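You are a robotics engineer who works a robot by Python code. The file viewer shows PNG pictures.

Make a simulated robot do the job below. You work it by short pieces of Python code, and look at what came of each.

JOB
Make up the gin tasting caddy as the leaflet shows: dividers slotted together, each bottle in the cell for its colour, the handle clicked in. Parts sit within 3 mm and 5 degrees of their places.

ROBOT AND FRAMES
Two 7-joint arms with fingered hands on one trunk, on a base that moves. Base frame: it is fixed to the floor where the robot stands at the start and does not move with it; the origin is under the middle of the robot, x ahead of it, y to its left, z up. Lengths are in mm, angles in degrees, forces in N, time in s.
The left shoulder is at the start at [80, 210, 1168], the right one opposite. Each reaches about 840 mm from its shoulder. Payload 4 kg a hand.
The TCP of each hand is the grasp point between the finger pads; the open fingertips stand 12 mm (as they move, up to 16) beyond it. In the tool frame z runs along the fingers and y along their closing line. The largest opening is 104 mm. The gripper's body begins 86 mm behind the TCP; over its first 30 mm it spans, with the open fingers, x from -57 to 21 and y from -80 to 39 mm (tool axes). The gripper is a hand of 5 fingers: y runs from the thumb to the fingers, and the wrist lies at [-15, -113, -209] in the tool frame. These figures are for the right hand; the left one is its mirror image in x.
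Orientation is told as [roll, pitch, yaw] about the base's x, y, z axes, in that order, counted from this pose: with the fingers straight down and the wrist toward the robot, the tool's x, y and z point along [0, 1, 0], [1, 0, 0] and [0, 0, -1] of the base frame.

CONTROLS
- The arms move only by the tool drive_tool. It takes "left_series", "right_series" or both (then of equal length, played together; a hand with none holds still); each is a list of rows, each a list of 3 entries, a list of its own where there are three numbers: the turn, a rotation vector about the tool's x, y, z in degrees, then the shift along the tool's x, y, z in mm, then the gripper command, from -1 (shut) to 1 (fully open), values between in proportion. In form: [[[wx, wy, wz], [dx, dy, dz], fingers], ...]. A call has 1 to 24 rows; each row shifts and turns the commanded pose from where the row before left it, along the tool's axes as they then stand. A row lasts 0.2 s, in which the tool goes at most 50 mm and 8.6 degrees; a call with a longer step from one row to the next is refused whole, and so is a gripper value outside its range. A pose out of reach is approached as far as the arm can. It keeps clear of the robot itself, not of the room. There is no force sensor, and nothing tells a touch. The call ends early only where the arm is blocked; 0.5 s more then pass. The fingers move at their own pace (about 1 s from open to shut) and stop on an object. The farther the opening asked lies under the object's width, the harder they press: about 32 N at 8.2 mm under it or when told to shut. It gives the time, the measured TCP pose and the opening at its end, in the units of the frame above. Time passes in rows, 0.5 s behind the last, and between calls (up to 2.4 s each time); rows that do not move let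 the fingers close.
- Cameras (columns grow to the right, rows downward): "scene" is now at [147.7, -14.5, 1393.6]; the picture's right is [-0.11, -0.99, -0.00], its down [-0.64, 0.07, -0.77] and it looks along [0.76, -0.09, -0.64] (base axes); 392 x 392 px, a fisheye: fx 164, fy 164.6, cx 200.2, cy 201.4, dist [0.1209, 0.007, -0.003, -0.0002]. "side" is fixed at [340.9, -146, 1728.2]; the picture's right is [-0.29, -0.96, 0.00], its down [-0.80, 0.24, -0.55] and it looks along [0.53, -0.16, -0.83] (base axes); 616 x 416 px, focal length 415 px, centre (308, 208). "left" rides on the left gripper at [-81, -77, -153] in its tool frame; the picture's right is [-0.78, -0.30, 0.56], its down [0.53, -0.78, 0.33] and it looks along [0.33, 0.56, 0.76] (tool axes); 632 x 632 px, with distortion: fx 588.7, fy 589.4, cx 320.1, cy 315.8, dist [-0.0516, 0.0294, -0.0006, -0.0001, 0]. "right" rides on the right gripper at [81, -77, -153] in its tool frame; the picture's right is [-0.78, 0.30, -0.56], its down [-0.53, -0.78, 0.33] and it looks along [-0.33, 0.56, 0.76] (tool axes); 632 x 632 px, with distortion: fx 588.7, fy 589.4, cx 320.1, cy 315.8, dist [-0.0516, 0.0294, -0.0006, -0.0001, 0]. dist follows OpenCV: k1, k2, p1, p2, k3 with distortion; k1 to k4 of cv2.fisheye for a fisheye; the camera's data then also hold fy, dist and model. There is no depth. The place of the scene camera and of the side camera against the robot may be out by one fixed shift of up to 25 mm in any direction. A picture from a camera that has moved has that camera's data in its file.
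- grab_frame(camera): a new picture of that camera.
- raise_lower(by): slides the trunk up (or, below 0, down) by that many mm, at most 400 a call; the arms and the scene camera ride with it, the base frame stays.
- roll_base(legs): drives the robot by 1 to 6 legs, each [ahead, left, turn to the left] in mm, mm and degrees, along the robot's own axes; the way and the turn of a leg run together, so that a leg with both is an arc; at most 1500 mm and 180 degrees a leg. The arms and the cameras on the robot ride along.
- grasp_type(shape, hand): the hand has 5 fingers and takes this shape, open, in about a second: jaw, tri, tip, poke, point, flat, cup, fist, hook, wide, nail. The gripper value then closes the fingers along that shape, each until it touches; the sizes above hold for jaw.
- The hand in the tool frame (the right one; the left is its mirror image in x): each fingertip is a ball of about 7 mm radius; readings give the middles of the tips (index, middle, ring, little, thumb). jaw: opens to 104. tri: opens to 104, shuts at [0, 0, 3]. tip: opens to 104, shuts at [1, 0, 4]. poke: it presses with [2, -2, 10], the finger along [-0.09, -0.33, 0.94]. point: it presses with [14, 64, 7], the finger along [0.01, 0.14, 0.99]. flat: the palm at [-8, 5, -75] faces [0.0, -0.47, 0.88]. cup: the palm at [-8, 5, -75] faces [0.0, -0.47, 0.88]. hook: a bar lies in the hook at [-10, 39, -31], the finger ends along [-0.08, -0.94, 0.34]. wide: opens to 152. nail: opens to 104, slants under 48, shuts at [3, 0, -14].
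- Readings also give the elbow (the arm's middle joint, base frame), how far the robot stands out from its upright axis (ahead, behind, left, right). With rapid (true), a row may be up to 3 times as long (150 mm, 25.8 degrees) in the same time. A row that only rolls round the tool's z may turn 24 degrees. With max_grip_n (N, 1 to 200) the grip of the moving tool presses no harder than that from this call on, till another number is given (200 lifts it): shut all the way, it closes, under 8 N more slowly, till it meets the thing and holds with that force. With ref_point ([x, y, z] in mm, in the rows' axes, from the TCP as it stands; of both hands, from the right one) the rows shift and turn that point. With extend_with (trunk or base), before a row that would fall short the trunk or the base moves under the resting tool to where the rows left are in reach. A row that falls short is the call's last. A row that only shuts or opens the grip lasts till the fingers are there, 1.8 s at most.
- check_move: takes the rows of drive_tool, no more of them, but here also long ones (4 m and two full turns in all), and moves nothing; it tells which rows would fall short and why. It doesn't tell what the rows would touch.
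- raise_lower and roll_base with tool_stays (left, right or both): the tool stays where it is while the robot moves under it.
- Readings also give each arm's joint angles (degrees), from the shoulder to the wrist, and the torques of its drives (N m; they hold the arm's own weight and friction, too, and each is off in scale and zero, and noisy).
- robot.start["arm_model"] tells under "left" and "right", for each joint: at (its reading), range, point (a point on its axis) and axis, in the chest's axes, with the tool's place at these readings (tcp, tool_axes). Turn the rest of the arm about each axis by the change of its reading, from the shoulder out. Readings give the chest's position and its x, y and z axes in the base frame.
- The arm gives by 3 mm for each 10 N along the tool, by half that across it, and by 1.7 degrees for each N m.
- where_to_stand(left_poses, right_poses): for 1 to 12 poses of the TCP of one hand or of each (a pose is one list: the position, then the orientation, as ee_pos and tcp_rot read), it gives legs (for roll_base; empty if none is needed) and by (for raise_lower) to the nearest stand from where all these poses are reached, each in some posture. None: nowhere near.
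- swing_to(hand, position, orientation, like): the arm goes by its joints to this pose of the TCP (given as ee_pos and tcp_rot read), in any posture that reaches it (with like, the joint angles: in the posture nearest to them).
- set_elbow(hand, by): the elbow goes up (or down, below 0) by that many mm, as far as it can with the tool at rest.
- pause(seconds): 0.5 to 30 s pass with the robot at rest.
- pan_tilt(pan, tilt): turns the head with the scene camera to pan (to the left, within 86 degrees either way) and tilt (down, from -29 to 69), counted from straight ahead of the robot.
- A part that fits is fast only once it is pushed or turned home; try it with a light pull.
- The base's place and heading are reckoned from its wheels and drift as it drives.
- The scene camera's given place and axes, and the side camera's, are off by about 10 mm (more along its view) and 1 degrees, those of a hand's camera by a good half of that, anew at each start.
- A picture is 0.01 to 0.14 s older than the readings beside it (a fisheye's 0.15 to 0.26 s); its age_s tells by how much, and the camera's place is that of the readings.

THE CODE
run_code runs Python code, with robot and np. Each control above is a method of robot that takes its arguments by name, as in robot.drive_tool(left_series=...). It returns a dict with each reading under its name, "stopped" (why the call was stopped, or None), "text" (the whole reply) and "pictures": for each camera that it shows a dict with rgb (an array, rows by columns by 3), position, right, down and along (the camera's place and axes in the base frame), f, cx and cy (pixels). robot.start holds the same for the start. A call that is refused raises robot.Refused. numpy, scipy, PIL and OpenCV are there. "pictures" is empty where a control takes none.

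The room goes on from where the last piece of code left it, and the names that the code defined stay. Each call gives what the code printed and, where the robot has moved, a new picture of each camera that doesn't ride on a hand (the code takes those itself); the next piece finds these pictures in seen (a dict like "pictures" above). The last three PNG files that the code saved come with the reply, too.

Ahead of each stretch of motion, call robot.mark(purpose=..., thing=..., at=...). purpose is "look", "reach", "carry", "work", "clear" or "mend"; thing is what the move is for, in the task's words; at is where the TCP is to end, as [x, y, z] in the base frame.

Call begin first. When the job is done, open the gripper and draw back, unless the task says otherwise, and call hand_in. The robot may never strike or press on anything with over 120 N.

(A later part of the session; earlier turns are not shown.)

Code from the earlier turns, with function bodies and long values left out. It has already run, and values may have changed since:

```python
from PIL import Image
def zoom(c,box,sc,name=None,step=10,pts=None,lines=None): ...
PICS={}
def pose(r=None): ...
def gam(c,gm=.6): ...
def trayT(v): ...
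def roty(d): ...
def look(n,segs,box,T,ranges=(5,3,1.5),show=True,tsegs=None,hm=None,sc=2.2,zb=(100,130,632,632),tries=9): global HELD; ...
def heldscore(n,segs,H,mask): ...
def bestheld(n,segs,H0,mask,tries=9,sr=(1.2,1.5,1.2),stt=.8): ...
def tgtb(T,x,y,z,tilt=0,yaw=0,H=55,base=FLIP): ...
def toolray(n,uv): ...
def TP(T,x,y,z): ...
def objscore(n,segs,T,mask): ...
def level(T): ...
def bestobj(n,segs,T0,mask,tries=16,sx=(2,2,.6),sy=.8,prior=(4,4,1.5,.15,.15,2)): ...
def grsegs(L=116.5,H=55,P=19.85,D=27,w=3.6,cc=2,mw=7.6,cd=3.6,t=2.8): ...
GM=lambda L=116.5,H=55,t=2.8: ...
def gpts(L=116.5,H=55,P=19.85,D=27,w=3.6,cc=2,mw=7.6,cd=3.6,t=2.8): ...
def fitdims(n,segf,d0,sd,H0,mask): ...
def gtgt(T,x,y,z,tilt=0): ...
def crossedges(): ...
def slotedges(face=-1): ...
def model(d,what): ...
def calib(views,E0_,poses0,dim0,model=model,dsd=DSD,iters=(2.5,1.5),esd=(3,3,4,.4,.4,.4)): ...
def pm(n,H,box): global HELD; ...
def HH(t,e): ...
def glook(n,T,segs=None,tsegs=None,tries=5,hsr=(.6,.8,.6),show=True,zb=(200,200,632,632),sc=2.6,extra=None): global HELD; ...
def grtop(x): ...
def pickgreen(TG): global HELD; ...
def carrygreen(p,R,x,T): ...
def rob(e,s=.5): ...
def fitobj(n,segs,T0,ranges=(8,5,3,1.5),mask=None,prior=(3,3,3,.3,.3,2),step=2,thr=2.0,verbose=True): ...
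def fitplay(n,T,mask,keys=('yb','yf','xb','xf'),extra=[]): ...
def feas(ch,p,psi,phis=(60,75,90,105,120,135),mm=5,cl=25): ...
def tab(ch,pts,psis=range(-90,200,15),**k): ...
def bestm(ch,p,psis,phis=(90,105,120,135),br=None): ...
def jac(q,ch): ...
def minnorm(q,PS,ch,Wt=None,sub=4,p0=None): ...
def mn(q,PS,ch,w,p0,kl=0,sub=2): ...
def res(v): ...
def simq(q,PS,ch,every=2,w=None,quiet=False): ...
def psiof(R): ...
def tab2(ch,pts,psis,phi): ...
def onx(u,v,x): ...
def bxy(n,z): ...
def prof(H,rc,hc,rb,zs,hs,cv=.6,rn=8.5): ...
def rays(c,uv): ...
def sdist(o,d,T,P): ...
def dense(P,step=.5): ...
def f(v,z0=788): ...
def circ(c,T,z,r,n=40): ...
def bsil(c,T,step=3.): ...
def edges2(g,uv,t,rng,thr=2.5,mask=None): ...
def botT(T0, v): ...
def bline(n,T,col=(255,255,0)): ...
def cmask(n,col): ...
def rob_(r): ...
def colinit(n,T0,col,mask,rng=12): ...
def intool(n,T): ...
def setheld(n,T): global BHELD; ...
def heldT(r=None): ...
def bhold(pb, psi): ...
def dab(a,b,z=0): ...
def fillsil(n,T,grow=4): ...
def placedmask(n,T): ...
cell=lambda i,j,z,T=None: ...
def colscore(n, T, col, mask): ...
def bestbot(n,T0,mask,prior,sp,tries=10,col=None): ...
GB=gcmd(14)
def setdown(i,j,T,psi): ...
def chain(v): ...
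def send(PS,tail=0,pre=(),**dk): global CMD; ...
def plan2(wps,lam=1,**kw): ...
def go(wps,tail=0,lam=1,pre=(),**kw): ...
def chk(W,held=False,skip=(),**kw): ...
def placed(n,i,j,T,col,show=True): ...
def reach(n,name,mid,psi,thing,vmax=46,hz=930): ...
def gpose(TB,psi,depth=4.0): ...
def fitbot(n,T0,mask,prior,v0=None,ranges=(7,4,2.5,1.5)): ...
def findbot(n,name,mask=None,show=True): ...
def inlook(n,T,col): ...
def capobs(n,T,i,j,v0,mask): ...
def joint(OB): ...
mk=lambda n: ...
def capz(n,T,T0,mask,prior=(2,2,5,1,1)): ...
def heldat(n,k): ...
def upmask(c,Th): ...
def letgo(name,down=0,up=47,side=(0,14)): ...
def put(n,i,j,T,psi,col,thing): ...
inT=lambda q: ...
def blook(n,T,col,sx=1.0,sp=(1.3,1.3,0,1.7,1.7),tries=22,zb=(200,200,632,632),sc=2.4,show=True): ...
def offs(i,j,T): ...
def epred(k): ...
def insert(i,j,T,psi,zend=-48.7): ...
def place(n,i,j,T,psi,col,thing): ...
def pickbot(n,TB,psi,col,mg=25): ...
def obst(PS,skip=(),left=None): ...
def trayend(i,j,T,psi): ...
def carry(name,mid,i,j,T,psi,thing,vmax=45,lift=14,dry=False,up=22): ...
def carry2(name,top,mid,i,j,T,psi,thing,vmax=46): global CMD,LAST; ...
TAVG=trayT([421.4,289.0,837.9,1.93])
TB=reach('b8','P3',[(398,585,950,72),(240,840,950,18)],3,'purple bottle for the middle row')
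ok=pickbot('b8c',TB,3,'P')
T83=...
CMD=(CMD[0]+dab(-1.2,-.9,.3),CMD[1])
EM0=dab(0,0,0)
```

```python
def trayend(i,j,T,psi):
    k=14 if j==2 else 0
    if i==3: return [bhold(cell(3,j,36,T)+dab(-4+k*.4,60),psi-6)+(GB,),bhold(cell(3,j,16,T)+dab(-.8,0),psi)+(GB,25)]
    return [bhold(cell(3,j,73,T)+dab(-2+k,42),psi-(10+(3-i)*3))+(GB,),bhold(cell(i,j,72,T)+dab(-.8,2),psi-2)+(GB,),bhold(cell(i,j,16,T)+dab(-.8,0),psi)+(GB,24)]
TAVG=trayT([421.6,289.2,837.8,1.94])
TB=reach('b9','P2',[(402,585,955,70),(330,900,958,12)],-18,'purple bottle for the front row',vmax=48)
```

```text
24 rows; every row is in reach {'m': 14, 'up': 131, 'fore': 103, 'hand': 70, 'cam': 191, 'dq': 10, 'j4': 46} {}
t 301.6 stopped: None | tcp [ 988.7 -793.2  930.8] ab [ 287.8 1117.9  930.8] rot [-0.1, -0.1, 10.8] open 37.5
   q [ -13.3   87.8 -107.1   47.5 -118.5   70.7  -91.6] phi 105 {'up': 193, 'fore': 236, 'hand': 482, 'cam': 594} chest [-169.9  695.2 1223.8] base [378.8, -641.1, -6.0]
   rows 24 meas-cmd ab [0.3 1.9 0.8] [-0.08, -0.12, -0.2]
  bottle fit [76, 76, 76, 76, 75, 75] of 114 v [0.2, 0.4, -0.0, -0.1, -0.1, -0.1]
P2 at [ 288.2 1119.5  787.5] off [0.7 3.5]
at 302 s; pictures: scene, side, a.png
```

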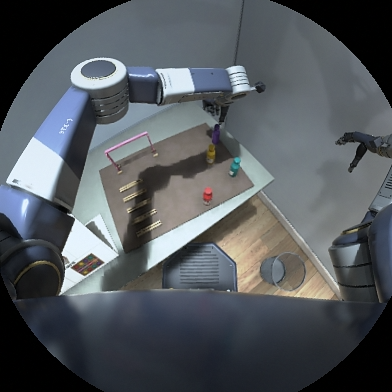

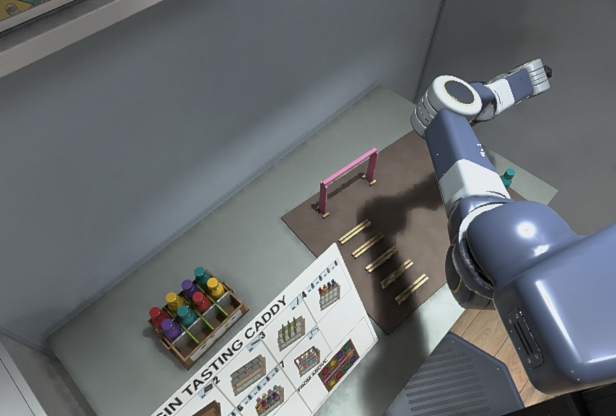

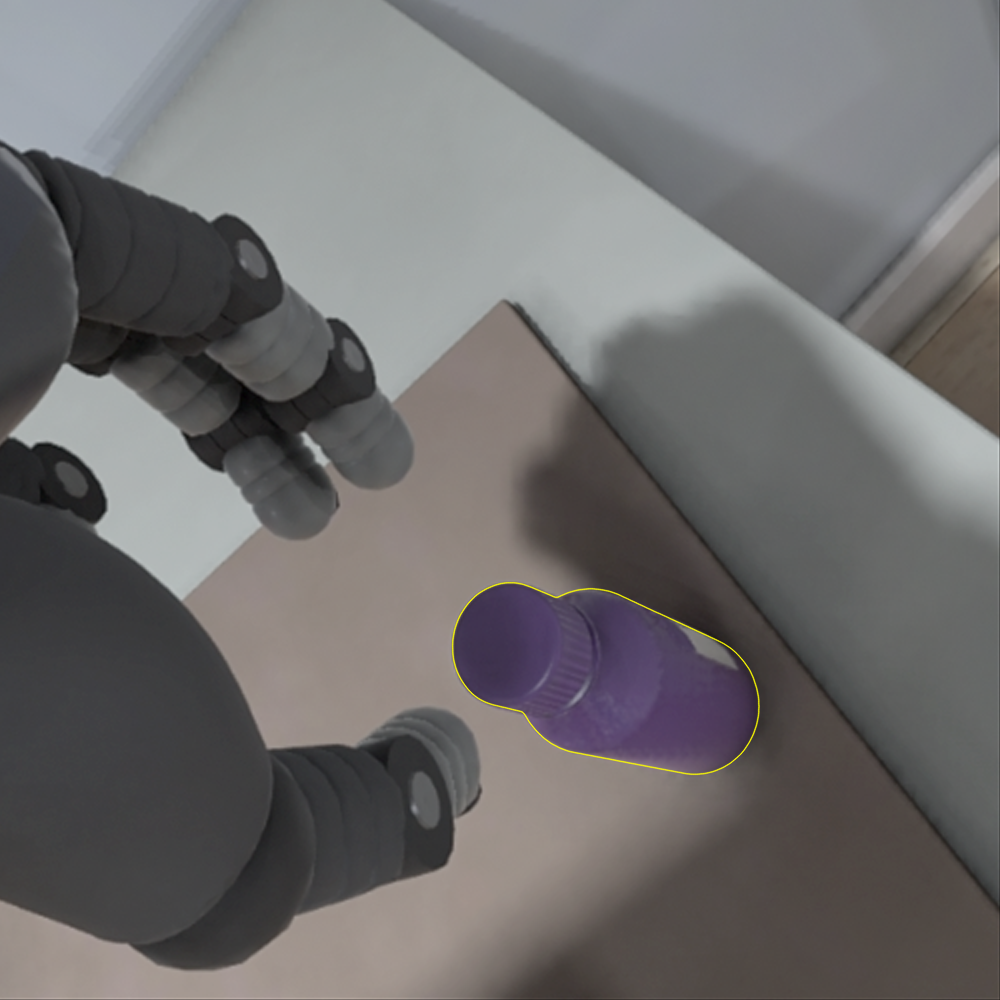

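```python
ok=pickbot('b9c',TB,-18,'P')
if ok and carry('P2',[(308,980,855,0),(350,700,870,50),(398,570,874,78)],3,2,TAVG,112,'purple bottle, front row',vmax=47):
    T85=blook('b9h',TAVG,'P')
```

```text
t 302.8 stopped: None | tcp [ 989.2 -793.2  884.1] ab [ 288.3 1118.1  884.1] rot [-0.1, -0.1, 10.8] open 30.2
   q [ -15.3   82.7 -109.2   43.2 -120.5   66.3  -90.1] phi 105 {'up': 188, 'fore': 229, 'hand': 477, 'cam': 592} chest [-169.9  695.4 1223.8] base [378.8, -641.1, -6.0]
   rows 4 meas-cmd ab [0.8 0.4 1. ] [-0.08, -0.12, -0.2]
t 304.1 stopped: None | tcp [ 989.1 -792.9  884.2] ab [ 288.3 1117.8  884.2] rot [-0.1, -0.1, 10.8] open 16.1
   q [ -15.2   82.7 -109.2   43.3 -120.5   66.3  -90. ] phi 105 {'up': 188, 'fore': 228, 'hand': 476, 'cam': 592} chest [-169.9  695.3 1223.8] base [378.8, -641.1, -6.0]
   rows 1 meas-cmd ab [0.8 0.1 1.1] [-0.08, -0.12, -0.2]
  tips [[-8.4, 14.9, 3.8], [8.7, 14.1, 3.3], [-0.3, -15.0, 2.1]]
  bottle fit [73, 73, 72, 72, 72, 72, 72, 62] of 125 v [1.6, 1.3, -0.0, 1.6, 0.9, 0.0]
  in tool [-0.5  1.7 -3.9] [ 2.5  0.6 95.8]
23 rows; every row is in reach {'m': 15, 'up': 150, 'fore': 113, 'hand': 60, 'cam': 189, 'dq': 11, 'j4': 43} {'handle': 31, 'Y2': 51, 'T3': 147}
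t 309.2 stopped: None | tcp [699.9 -76.9 946.3] ab [382.5 351.4 946.3] rot [-1.9, -0.7, 141.0] open 15.2
   q [  88.2  100.2 -115.9   86.8 -101.4   94.6  -34.3] phi 116 {'up': 188, 'fore': 110, 'hand': 60, 'cam': 192} chest [-170.5  691.9 1224.3] base [378.8, -641.1, -6.0]
   rows 23 meas-cmd ab [-0.6 -0.9 -3.4] [0.18, -0.06, -0.01]
   camera reading differs by [ 2.6 -0.1  0.7]
  bottle fit [92, 92, 92, 92, 92, 91, 91, 91] of 127 v [1.0, -0.2, -0.0, -0.0, -0.8, 0.0]
  bottle fit [92, 92, 91, 91, 91, 52] of 127 v [-0.0, -0.0, -0.0, 0.0, -0.0, 0.0]
[250, 249, 249, 249, 249, 248, 248, 248] at [420.8 289.2 836.7] [0.0, -0.0, 1.86]
  bottom [ 61.3 -37.4  14. ] cap [ 60.6 -38.8 113.8] in tool [-0.9  0.9 -3.9] [ 1.3 -1.4 95.9]
  tips [[-9.2, 14.2, 3.8], [9.5, 14.5, 4.2], [0.2, -16.1, 3.6]]
at 309 s; pictures: scene, side, b.png, a.png
```

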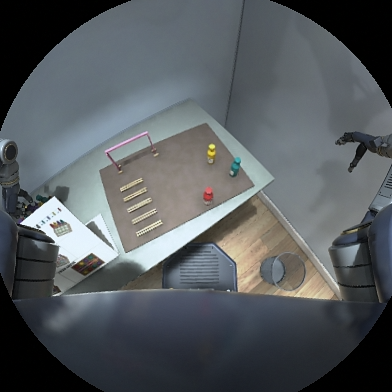

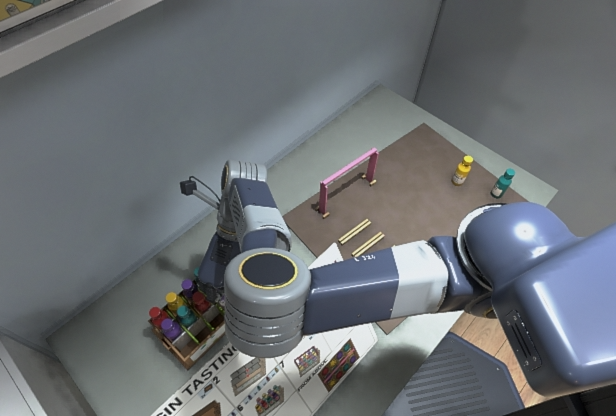

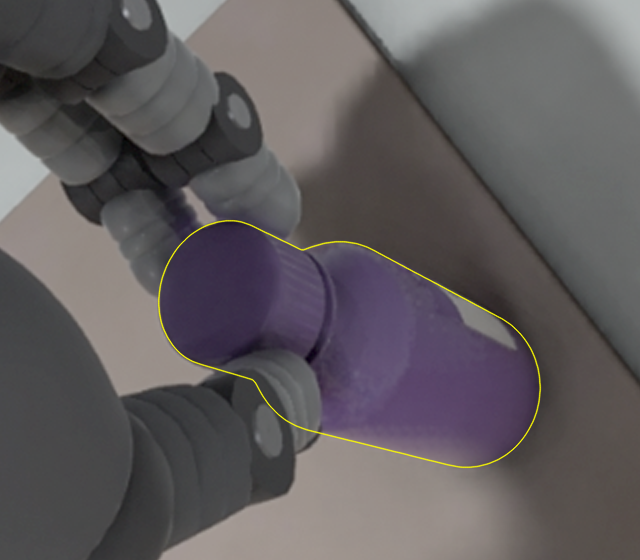

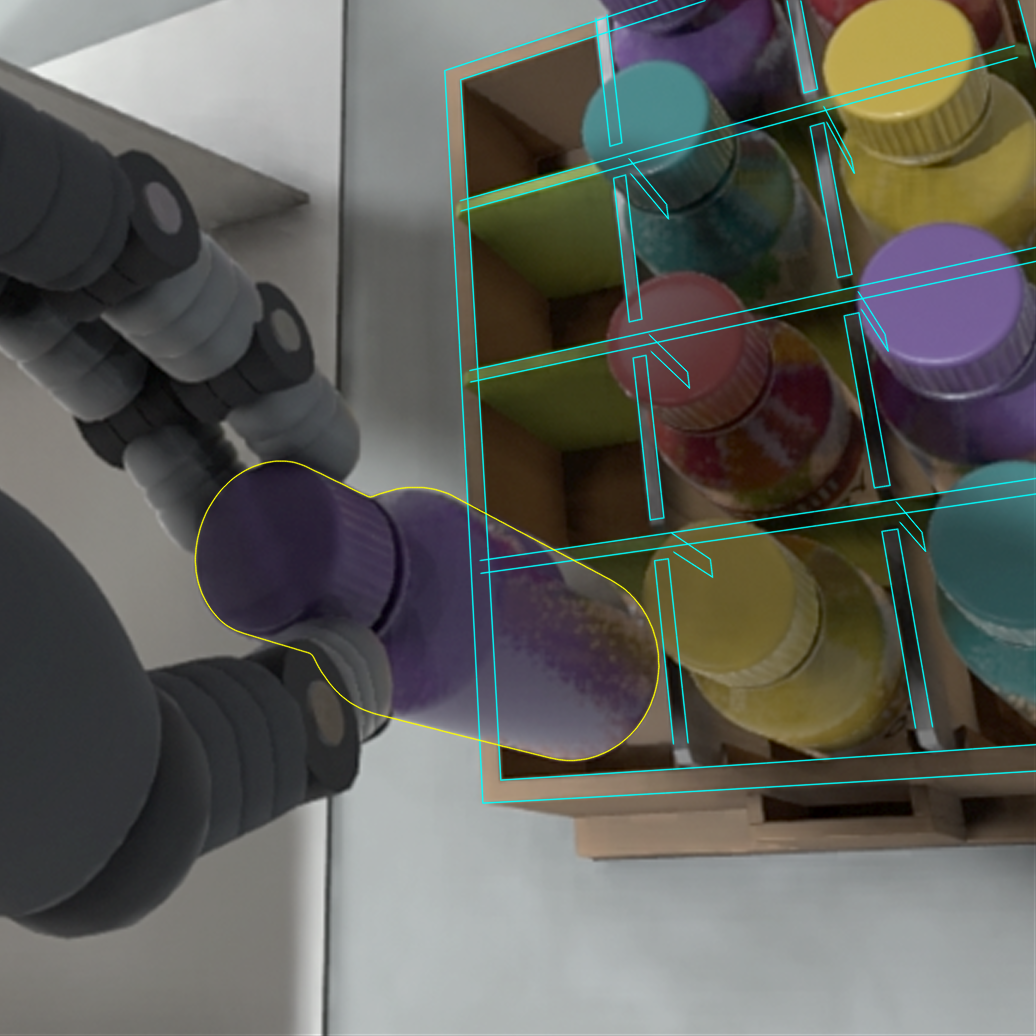

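```python
def epred(k,kz=0):
    e=pose()[0]-CMD[0]; ez=e[2]; e[2]=0; return EM0+k*(e-EM0)+[0,0,kz*ez]
def insert(i,j,T,psi,zend=-48.7):
    z0=(T[0].T@(heldT()[1]-T[1]))[2]; d=np.linalg.norm(offs(i,j,T))
    def w(z,k,v,kz=0): p,R=bhold(cell(i,j,z,T)+dab(-.2,0),psi); return (p-epred(k,kz),R,GB,v)
    go([w(min(z0-.5,13),.55,1.5 if d>1.5 else 3,.7),w(-4,.35,6),w(-39,.2,12),w(zend,.2,4)],lam=1,ease=False,tail=0)
def place(n,i,j,T,psi,col,thing):
    d=offs(i,j,T)
    if np.abs(d).max()>2.6:
        p,R=bhold(cell(i,j,13.8,T)+dab(-.2,0),psi); go([(p-epred(.55,.7),R,GB,2.5)],tail=0,ease=False)
        T=blook(n+'i',T,col,show=True); d=offs(i,j,T)
        if np.abs(d).max()>2.6: print('STILL OFF',d); return T
    return put(n,i,j,T,psi,col,thing)
T86=place('b9',3,2,T85,112,'P','purple bottle, front row')
```

```text
t 310.6 stopped: None | tcp [700.5 -79.7 946.2] ab [381.7 354.1 946.2] rot [-1.4, -1.4, 141.0] open 16.5
   q [  87.5  100.1 -116.2   86.5 -101.2   95.2  -34.3] phi 116 {'up': 186, 'fore': 110, 'hand': 61, 'cam': 193} chest [-170.5  691.9 1224.3] base [378.8, -641.1, -6.0]
   rows 1 meas-cmd ab [-0.1  2.4 -2.3] [0.19, -0.02, -0.02]
   camera reading differs by [1.  1.6 0.7]
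  bottle fit [93, 92, 92, 92, 91, 91, 80, 72] of 129 v [-0.0, -0.1, -0.0, 0.3, -0.8, -0.0]
  bottle fit [93, 93, 92, 92, 92, 92] of 129 v [0.0, 0.0, -0.0, -0.0, 0.0, -0.0]
[242, 242, 242, 242, 242, 242, 241, 241] at [420.9 290.2 837.1] [0.0, -0.0, 1.84]
  bottom [ 61.4 -38.3  13.5] cap [ 61.3 -40.1 113.3] in tool [-0.7  0.9 -3.8] [ 0.1 -2.1 95.9]
  tips [[-7.2, 13.6, 4.1], [9.4, 14.1, 2.5], [-0.9, -16.9, 2.6]]
t 313.1 stopped: None | tcp [701.4 -77.8 886.5] ab [383.4 352.9 886.5] rot [-0.9, -1.8, 141.0] open 16.5
   q [  84.9   92.6 -120.7   81.9 -105.8   91.5  -32.3] phi 116 {'up': 143, 'fore': 68, 'hand': 80, 'cam': 191} chest [-170.3  692.8 1221.1] base [378.8, -641.1, -6.0]
   rows 10 meas-cmd ab [1.4 0.8 2.2] [0.39, -0.21, -0.02]
[183, 183, 183, 182, 182, 182, 182, 182] at [421.2 289.2 836.9] [0.0, -0.0, 1.87]
  expected bottom [ 61.7 -38.6 -46.5] shift in grip [-0.8, -0.3, 0.1, -0.5, 1.0, 0.1] score 47 of 77
  tips [[-9.3, 13.7, 3.9], [9.4, 14.1, 2.5], [-0.5, -15.8, 3.1]] [-0.41, 11.43, 2.56, 0.18, 0.08, 0.17, 0.02]
  torques before [-0.31, 13.62, 3.32, -0.95, -0.63, 0.93, 0.07]
t 315.7 stopped: None | tcp [707.8 -89.6 931.7] ab [383.2 366.3 931.7] rot [-0.6, -1.6, 141.1] open 35.0
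   q [  85.1   98.2 -117.    85.8 -101.3   95.8  -32.4] phi 116 {'up': 171, 'fore': 100, 'hand': 66, 'cam': 193} chest [-170.1  693.  1221. ] base [378.8, -641.1, -6.0]
   rows 6 meas-cmd ab [1.2 0.2 0.4] [0.03, -0.18, 0.09]
   camera reading differs by [ 2.8 -0.7 -0.5]
[199, 199, 199, 198, 198, 198, 198, 129] at [421.7 288.6 837.5] [-0.0, 0.0, 1.93]
  cell (3, 0) off [-1.2  2.4]
  cell (2, 0) off [ 1.5 -0.8]
  cell (1, 0) off [0.4 0.4]
  cell (0, 0) off [-1.5 -0.1]
  cell (3, 1) off [0.2 1.3]
  cell (2, 1) off [-0.7 -0.5]
  cell (1, 1) off [-1.3 -0.9]
  cell (0, 1) off [-0.1  1. ]
  cell (3, 2) off [2.1 1.1]
at 316 s; pictures: scene, side, b.png, a.png
```

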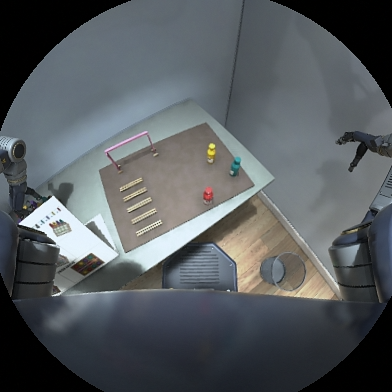

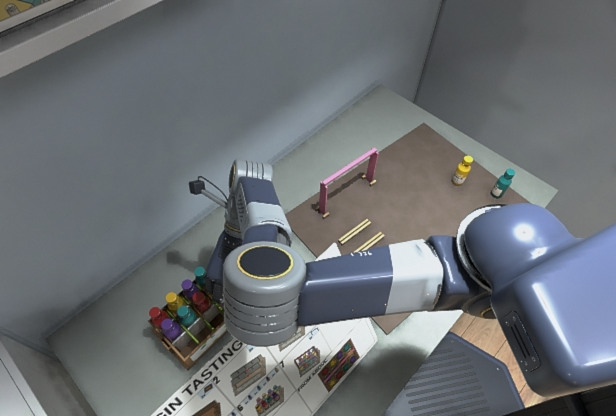

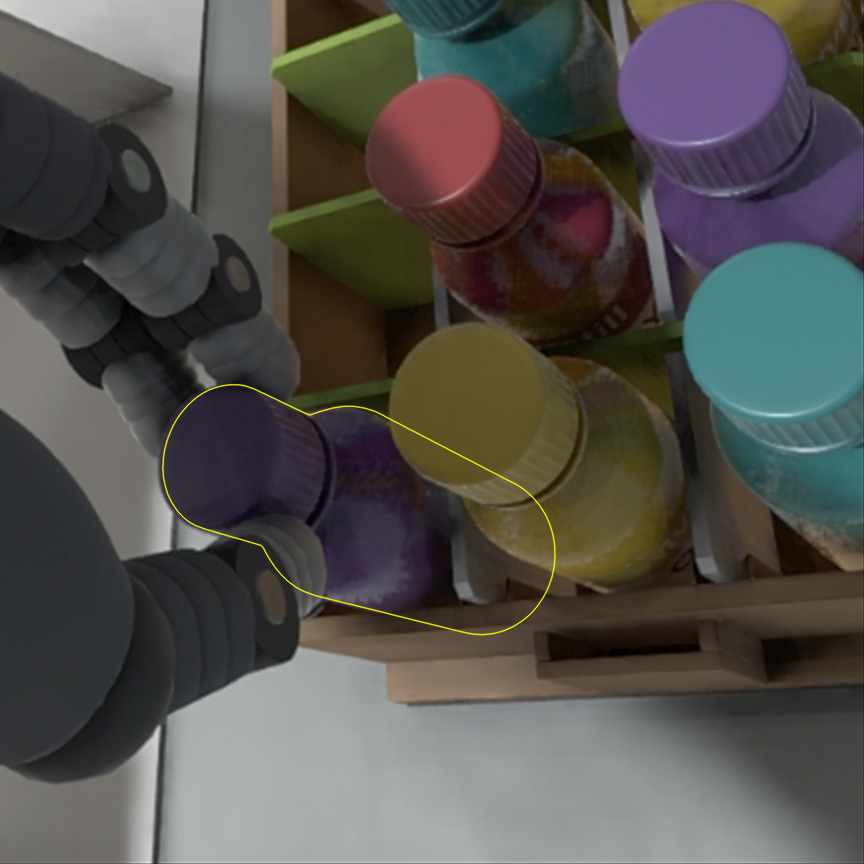

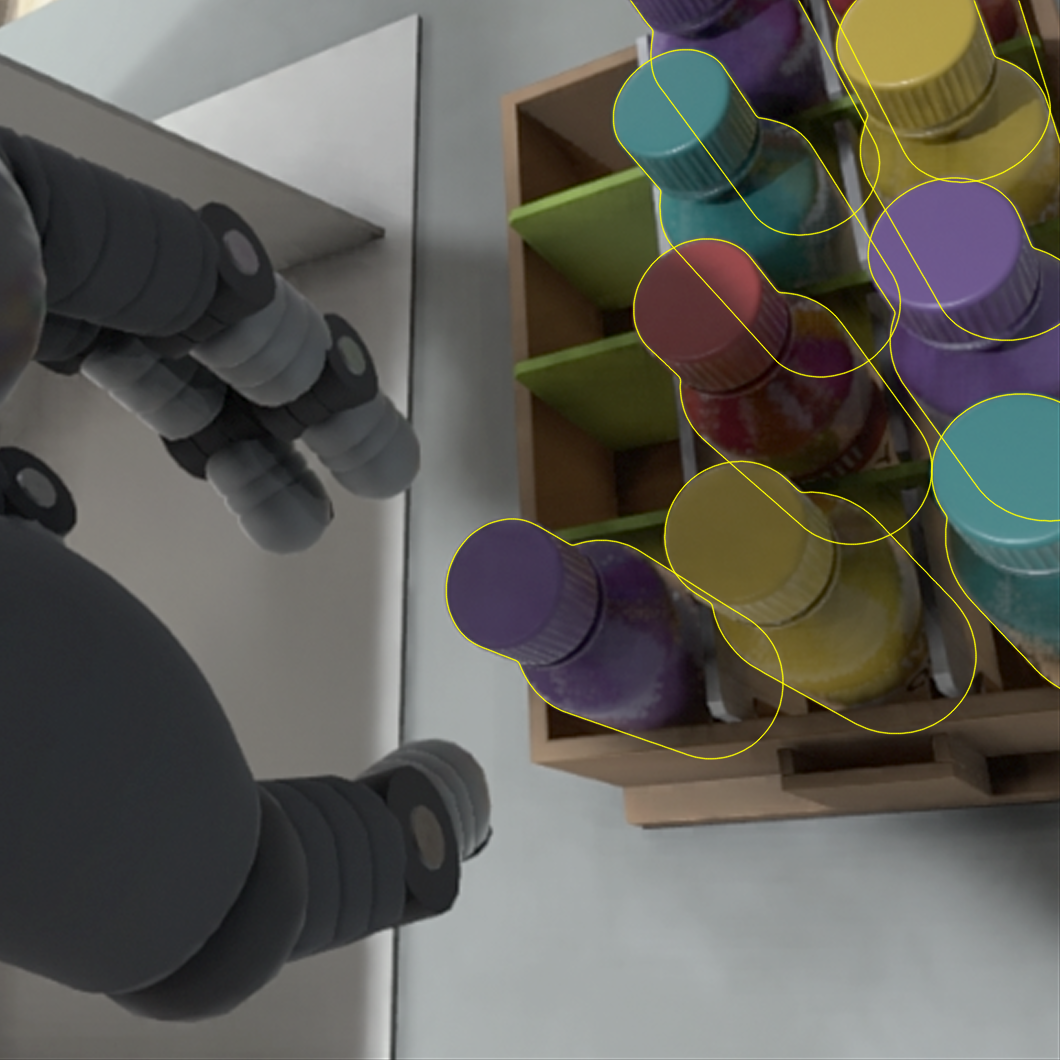

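```python
EM0=dab(.8,.3,0); TAVG=trayT([421.4,289.2,837.4,1.92])
TB=reach('b10','T3',[(395,585,952,74),(240,860,950,14)],-15,'teal bottle for the front row',vmax=47)
```

```text
22 rows; every row is in reach {'m': 12, 'up': 137, 'fore': 100, 'hand': 60, 'cam': 182, 'dq': 7, 'j4': 70} {}
t 320.9 stopped: None | tcp [ 812.8 -837.1  929.9] ab [ 112.7 1071.   929.9] rot [0.0, -0.1, 14.2] open 35.0
   q [ -22.6   91.7 -110.6   70.7 -115.4   87.3  -61.5] phi 108 {'up': 217, 'fore': 280, 'hand': 466, 'cam': 590} chest [-170.8  695.4 1223.2] base [378.8, -641.1, -6.0]
   rows 22 meas-cmd ab [ 0.2  1.5 -0.1] [0.02, -0.1, 0.2]
   camera reading differs by [ 1.5 -2.2  0. ]
  bottle fit [84, 84, 83, 83, 83, 83] of 113 v [0.7, -0.1, 0.0, -0.0, 0.1, -0.1]
T3 at [ 113.7 1072.6  787.5] off [1.2 3.1]
at 321 s; pictures: scene, side, a.png
```

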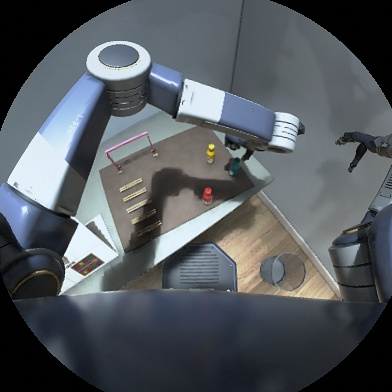

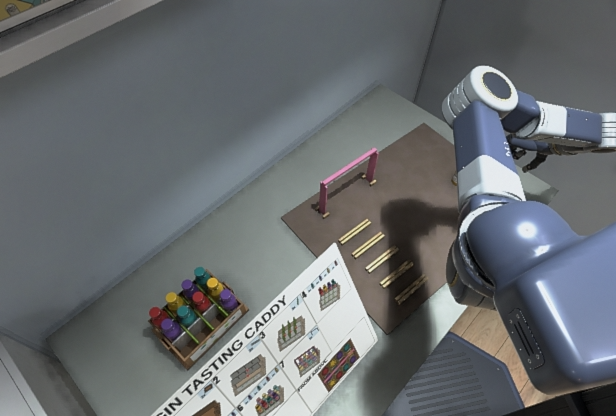

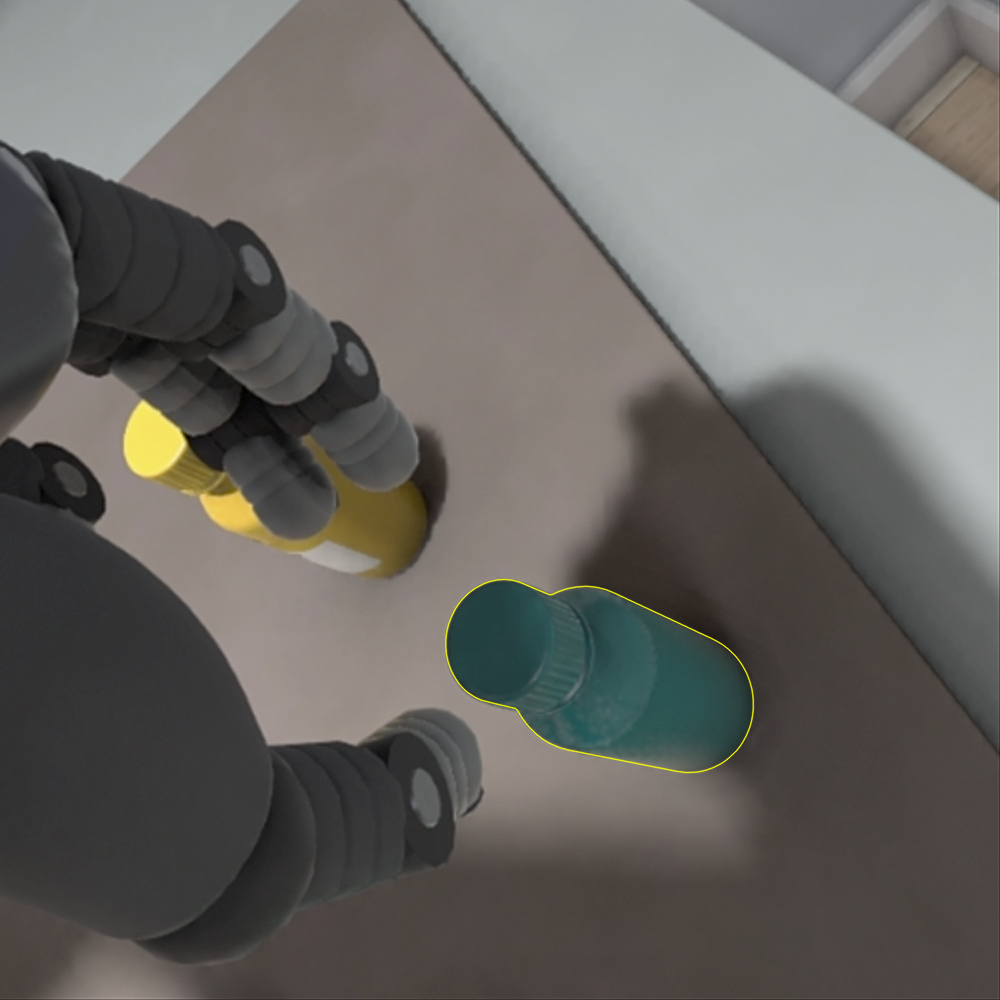

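```python
ok=pickbot('b10c',TB,-15,'T')
if ok and carry('T3',[(165,975,855,0),(392,605,888,68)],2,2,TAVG,125,'teal bottle, front row',vmax=49.5,lift=17):
    T87=blook('b10h',TAVG,'T')
```

```text
t 322.2 stopped: None | tcp [ 812.3 -837.2  884.6] ab [ 112.2 1070.9  884.6] rot [0.1, -0.1, 14.2] open 32.2
   q [ -23.8   86.7 -113.    67.8 -118.7   84.   -59.7] phi 108 {'up': 211, 'fore': 269, 'hand': 461, 'cam': 582} chest [-171.5  695.  1220.6] base [378.8, -641.1, -6.0]
   rows 4 meas-cmd ab [-0.9  0.1  1.3] [0.12, -0.07, 0.2]
t 323.5 stopped: None | tcp [ 812.1 -837.1  884.6] ab [ 112.1 1070.7  884.6] rot [0.1, -0.1, 14.2] open 18.7
   q [ -23.8   86.7 -113.    67.8 -118.7   84.1  -59.7] phi 108 {'up': 211, 'fore': 270, 'hand': 461, 'cam': 582} chest [-171.4  695.  1220.7] base [378.8, -641.1, -6.0]
   rows 1 meas-cmd ab [-1.  -0.1  1.3] [0.12, -0.07, 0.2]
  tips [[-8.9, 14.6, 4.4], [8.8, 14.2, 2.7], [-0.1, -14.9, 1.8]]
   camera reading differs by [ 0.9 -1.9  0.4]
  bottle fit [80, 79, 79, 79, 79, 79, 79, 78] of 129 v [0.2, 1.1, 0.1, -0.2, 1.7, 0.0]
  in tool [ 0.6  2.6 -3.3] [ 0.9 -0.4 96.4]
24 rows; every row is in reach {'m': 13, 'up': 167, 'fore': 128, 'hand': 66, 'cam': 202, 'dq': 8, 'j4': 68} {'handle': 38, 'Y2': 38, 'R3': 72}
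t 329.3 stopped: None | tcp [681.5 -42.3 950.3] ab [383.2 312.2 950.3] rot [-0.1, -1.7, 153.6] open 16.7
   q [  87.7   99.3 -116.9   75.1  -96.2   98.2  -35.5] phi 117 {'up': 180, 'fore': 118, 'hand': 68, 'cam': 204} chest [-170.4  693.  1221.6] base [378.8, -641.1, -6.0]
   rows 24 meas-cmd ab [ 0.  -0.   0.5] [-0.09, -0.04, -0.4]
   camera reading differs by [-1.7  0.4 -0.1]
  bottle fit [91, 90, 90, 90, 90, 90, 90, 89] of 126 v [1.6, 0.7, -0.0, -0.3, 1.8, 0.0]
  bottle fit [92, 90, 90, 90, 90, 90] of 126 v [-0.0, -0.0, 0.0, 0.0, 0.0, 0.0]
[179, 179, 179, 178, 178, 178, 176, 175] at [420.9 289.9 838.1] [-0.0, 0.0, 1.76]
  bottom [ 18.1 -41.9  15.8] cap [ 19.  -38.9 115.5] in tool [-0.9  1.3 -3.4] [ 1.2  0.8 96.4]
  tips [[-8.9, 14.6, 4.4], [9.5, 13.8, 3.1], [-0.2, -15.8, 2.4]]
at 329 s; pictures: scene, side, b.png, a.png
```

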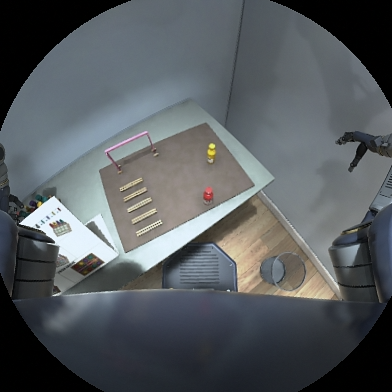

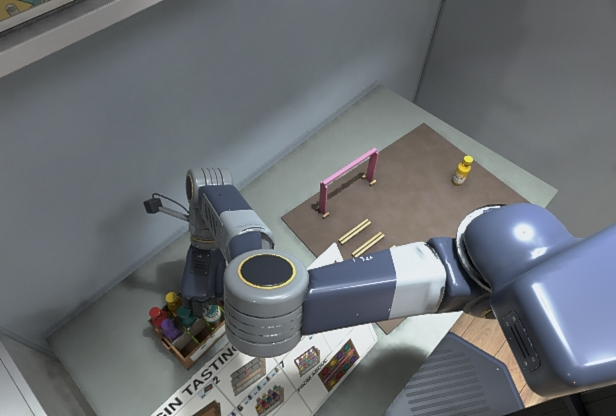

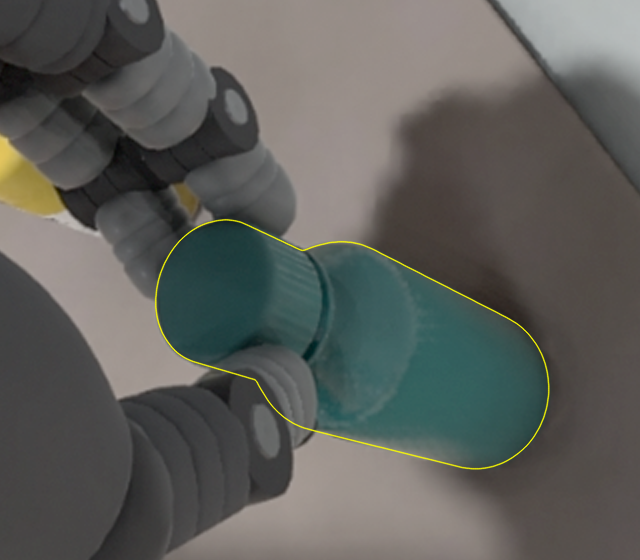

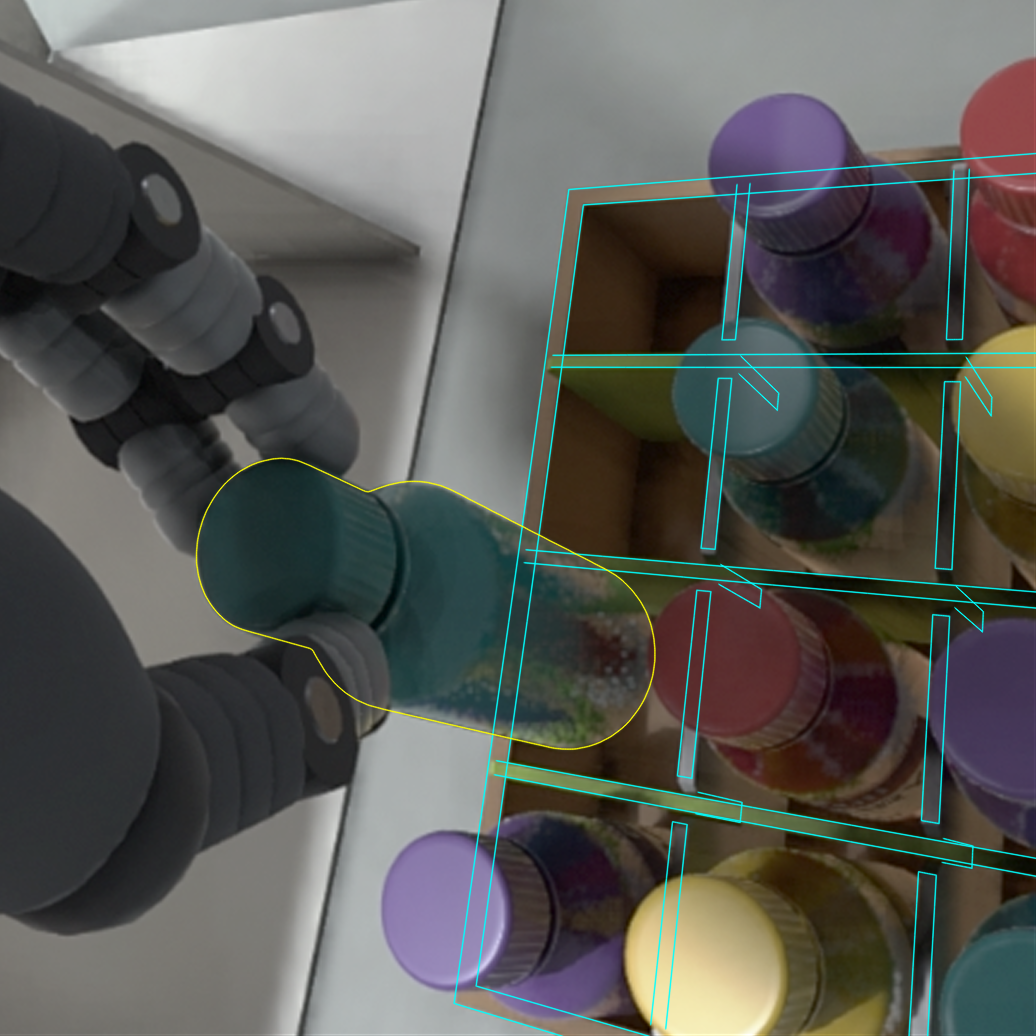

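```python
im1=zoom(gam(PICS['b10h'],.55),(380,410,510,530),4.2); im2=zoom(gam(PICS['b10h'],.55),(380,410,510,530),4.2,lines=bline('b10h',heldT(PICS['b10h']['read'])))
Image.fromarray(np.hstack([im1,im2])).save('a.png')
```

```text
at 329 s; pictures: a.png
```

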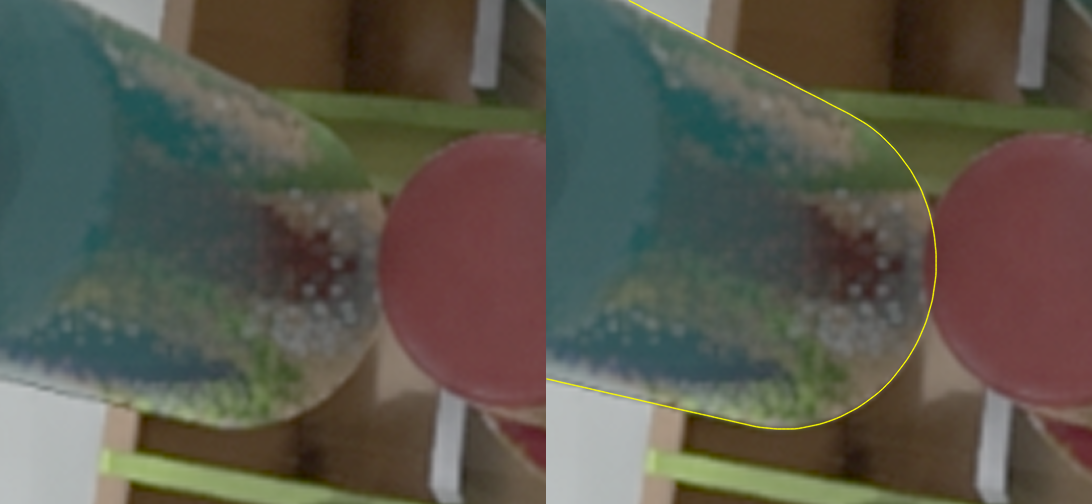

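```python
EM0=dab(.4,.2,0)
T88=place('b10',2,2,T87,125,'T','teal bottle, front row')
```

```text
t 331.9 stopped: None | tcp [681.4 -44.  888.3] ab [382.3 313.7 888.3] rot [-1.3, -0.4, 154.1] open 16.8
   q [  86.6   92.2 -120.8   72.4 -100.2   91.8  -32. ] phi 117 {'up': 145, 'fore': 76, 'hand': 87, 'cam': 197} chest [-169.4  693.3 1222.7] base [378.8, -641.1, -6.0]
   rows 11 meas-cmd ab [1.2 1.  2.5] [0.11, 0.03, 0.1]
   camera reading differs by [0.3 1.5 0.6]
[148, 147, 147, 146, 146, 137, 95, 60] at [420.  290.  838.5] [0.0, 0.0, 1.92]
  expected bottom [ 20.2 -37.9 -46.3] shift in grip [-0.2, 0.0, 0.1, -0.8, 0.8, 0.1] score 48 of 75
  tips [[-8.9, 14.6, 4.4], [9.5, 13.8, 3.1], [-0.2, -15.8, 2.4]] [-0.21, 12.88, 2.67, -0.19, -0.28, 0.47, 0.1]
  torques before [-0.08, 14.36, 3.11, -0.79, -0.6, 0.9, 0.14]
t 334.2 stopped: None | tcp [687.  -55.3 934.8] ab [381.7 326.3 934.8] rot [-1.2, -0.2, 154.0] open 36.2
   q [  87.2   98.  -117.5   77.   -96.3   96.3  -31.5] phi 117 {'up': 174, 'fore': 109, 'hand': 70, 'cam': 199} chest [-169.   693.1 1222.6] base [378.8, -641.1, -6.0]
   rows 6 meas-cmd ab [ 0.6 -0.4  2. ] [-0.07, -0.11, -0.0]
   camera reading differs by [ 1.6 -0.  -0.8]
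[170, 170, 170, 169, 169, 166, 106, 80] at [420.9 289.4 837.7] [0.0, 0.0, 1.87]
  cell (3, 1) off [0.5 1.1]
  cell (2, 1) off [-0.5 -0.7]
  cell (1, 1) off [-1.4 -1.2]
  cell (0, 1) off [-0.1  0.9]
  cell (2, 2) off [0.5 2.3]
at 334 s; pictures: scene, side, b.png, a.png
```

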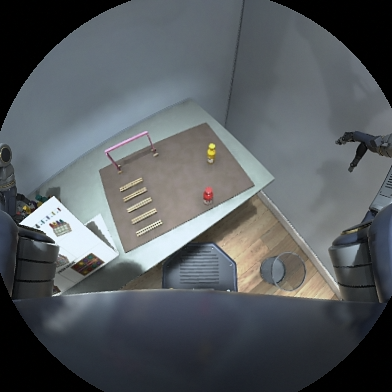

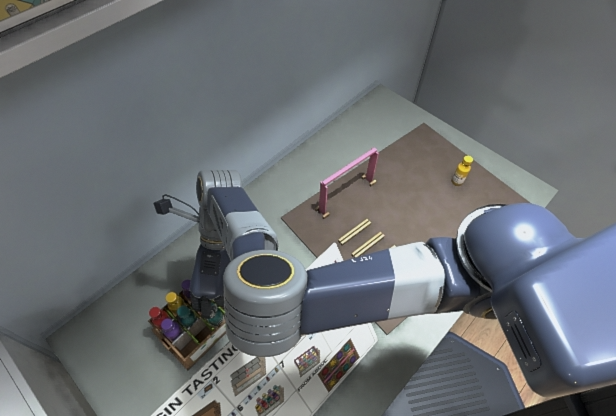

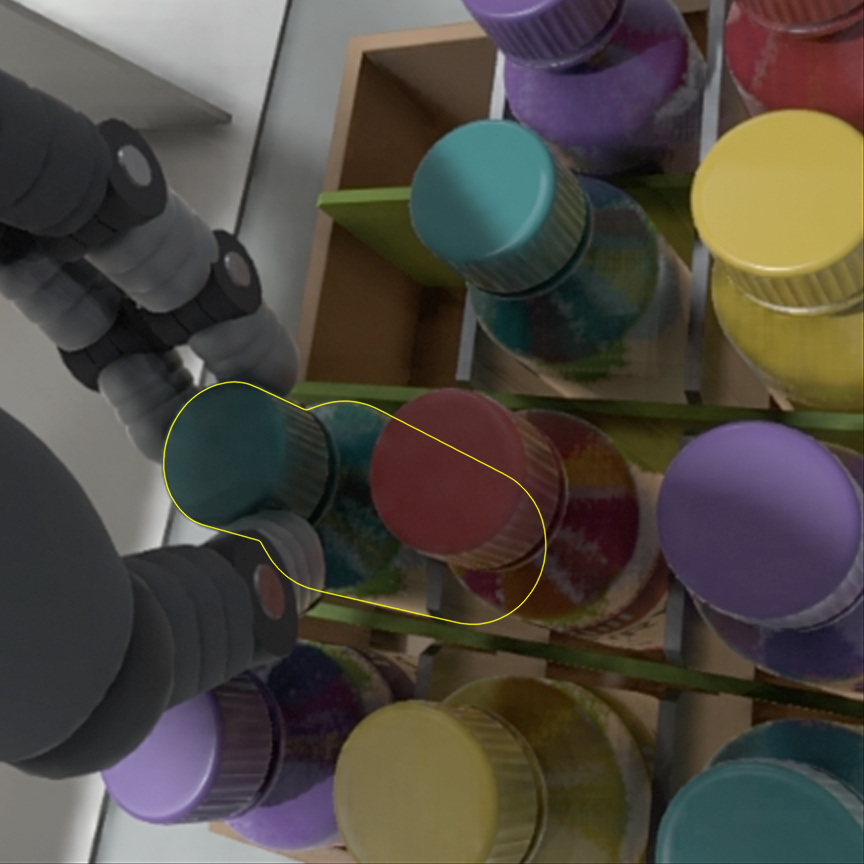

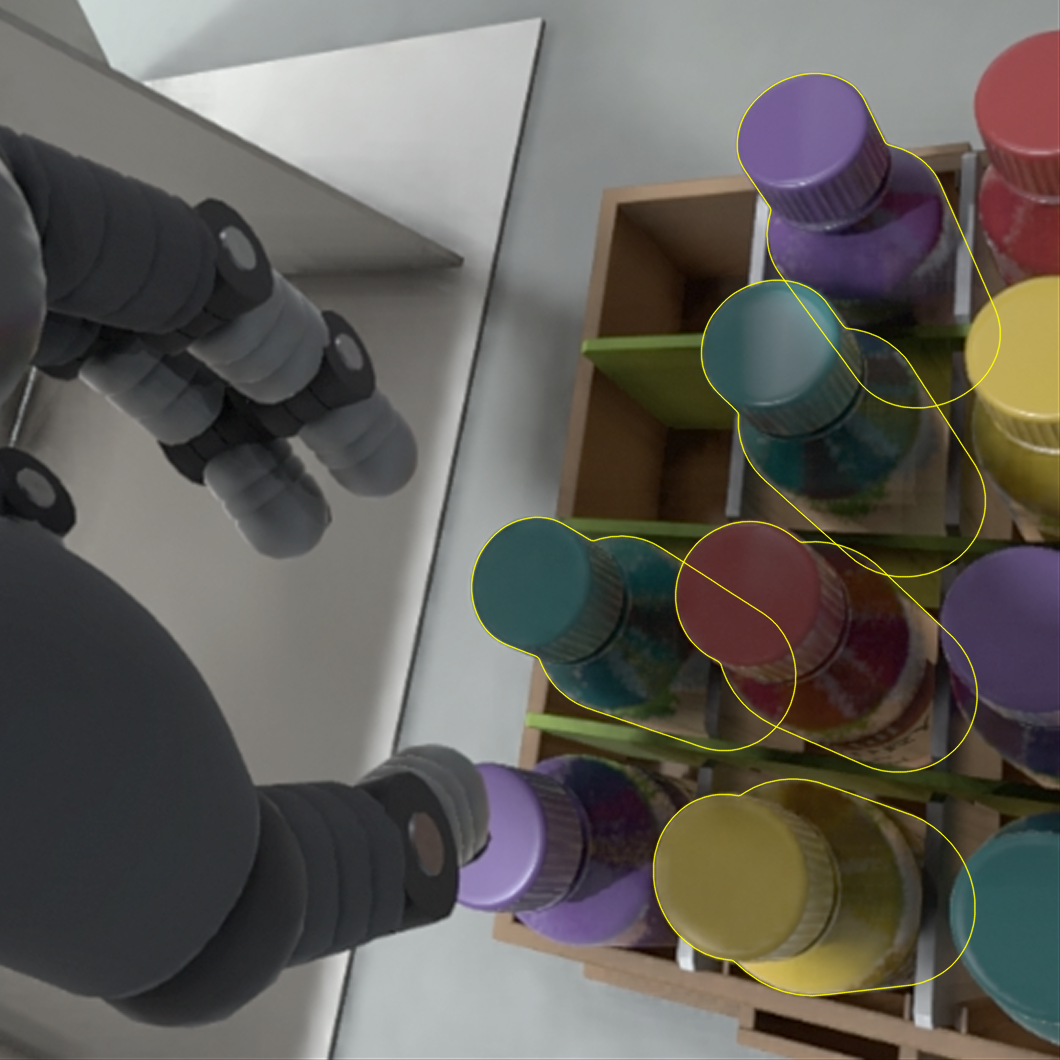

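```python
TAVG=trayT([421.1,289.4,837.7,1.9])
TB=reach('b11','R3',[(395,585,952,74),(220,790,950,16)],-15,'red bottle for the front row',vmax=47)
```

```text
22 rows; every row is in reach {'m': 11, 'up': 139, 'fore': 105, 'hand': 61, 'cam': 184, 'dq': 6, 'j4': 81} {}
t 339.4 stopped: None | tcp [ 708.5 -717.3  928.6] ab [ 79.5 915.7 928.6] rot [-0.1, 0.2, 14.0] open 36.2
   q [ -11.4   93.9 -112.1  108.9 -116.5   97.2  -36.5] phi 106 {'up': 200, 'fore': 249, 'hand': 327, 'cam': 461} chest [-170.8  694.9 1222.3] base [378.8, -641.1, -6.0]
   rows 22 meas-cmd ab [ 1.3  0.7 -1.4] [-0.15, 0.17, 0.0]
  bottle fit [84, 84, 84, 84, 83, 82] of 112 v [0.5, 0.3, -0.0, 0.3, 0.1, 0.1]
R3 at [ 78.9 914.6 787.5] off [ 0.7 -0.5]
at 339 s; pictures: scene, side, a.png
```

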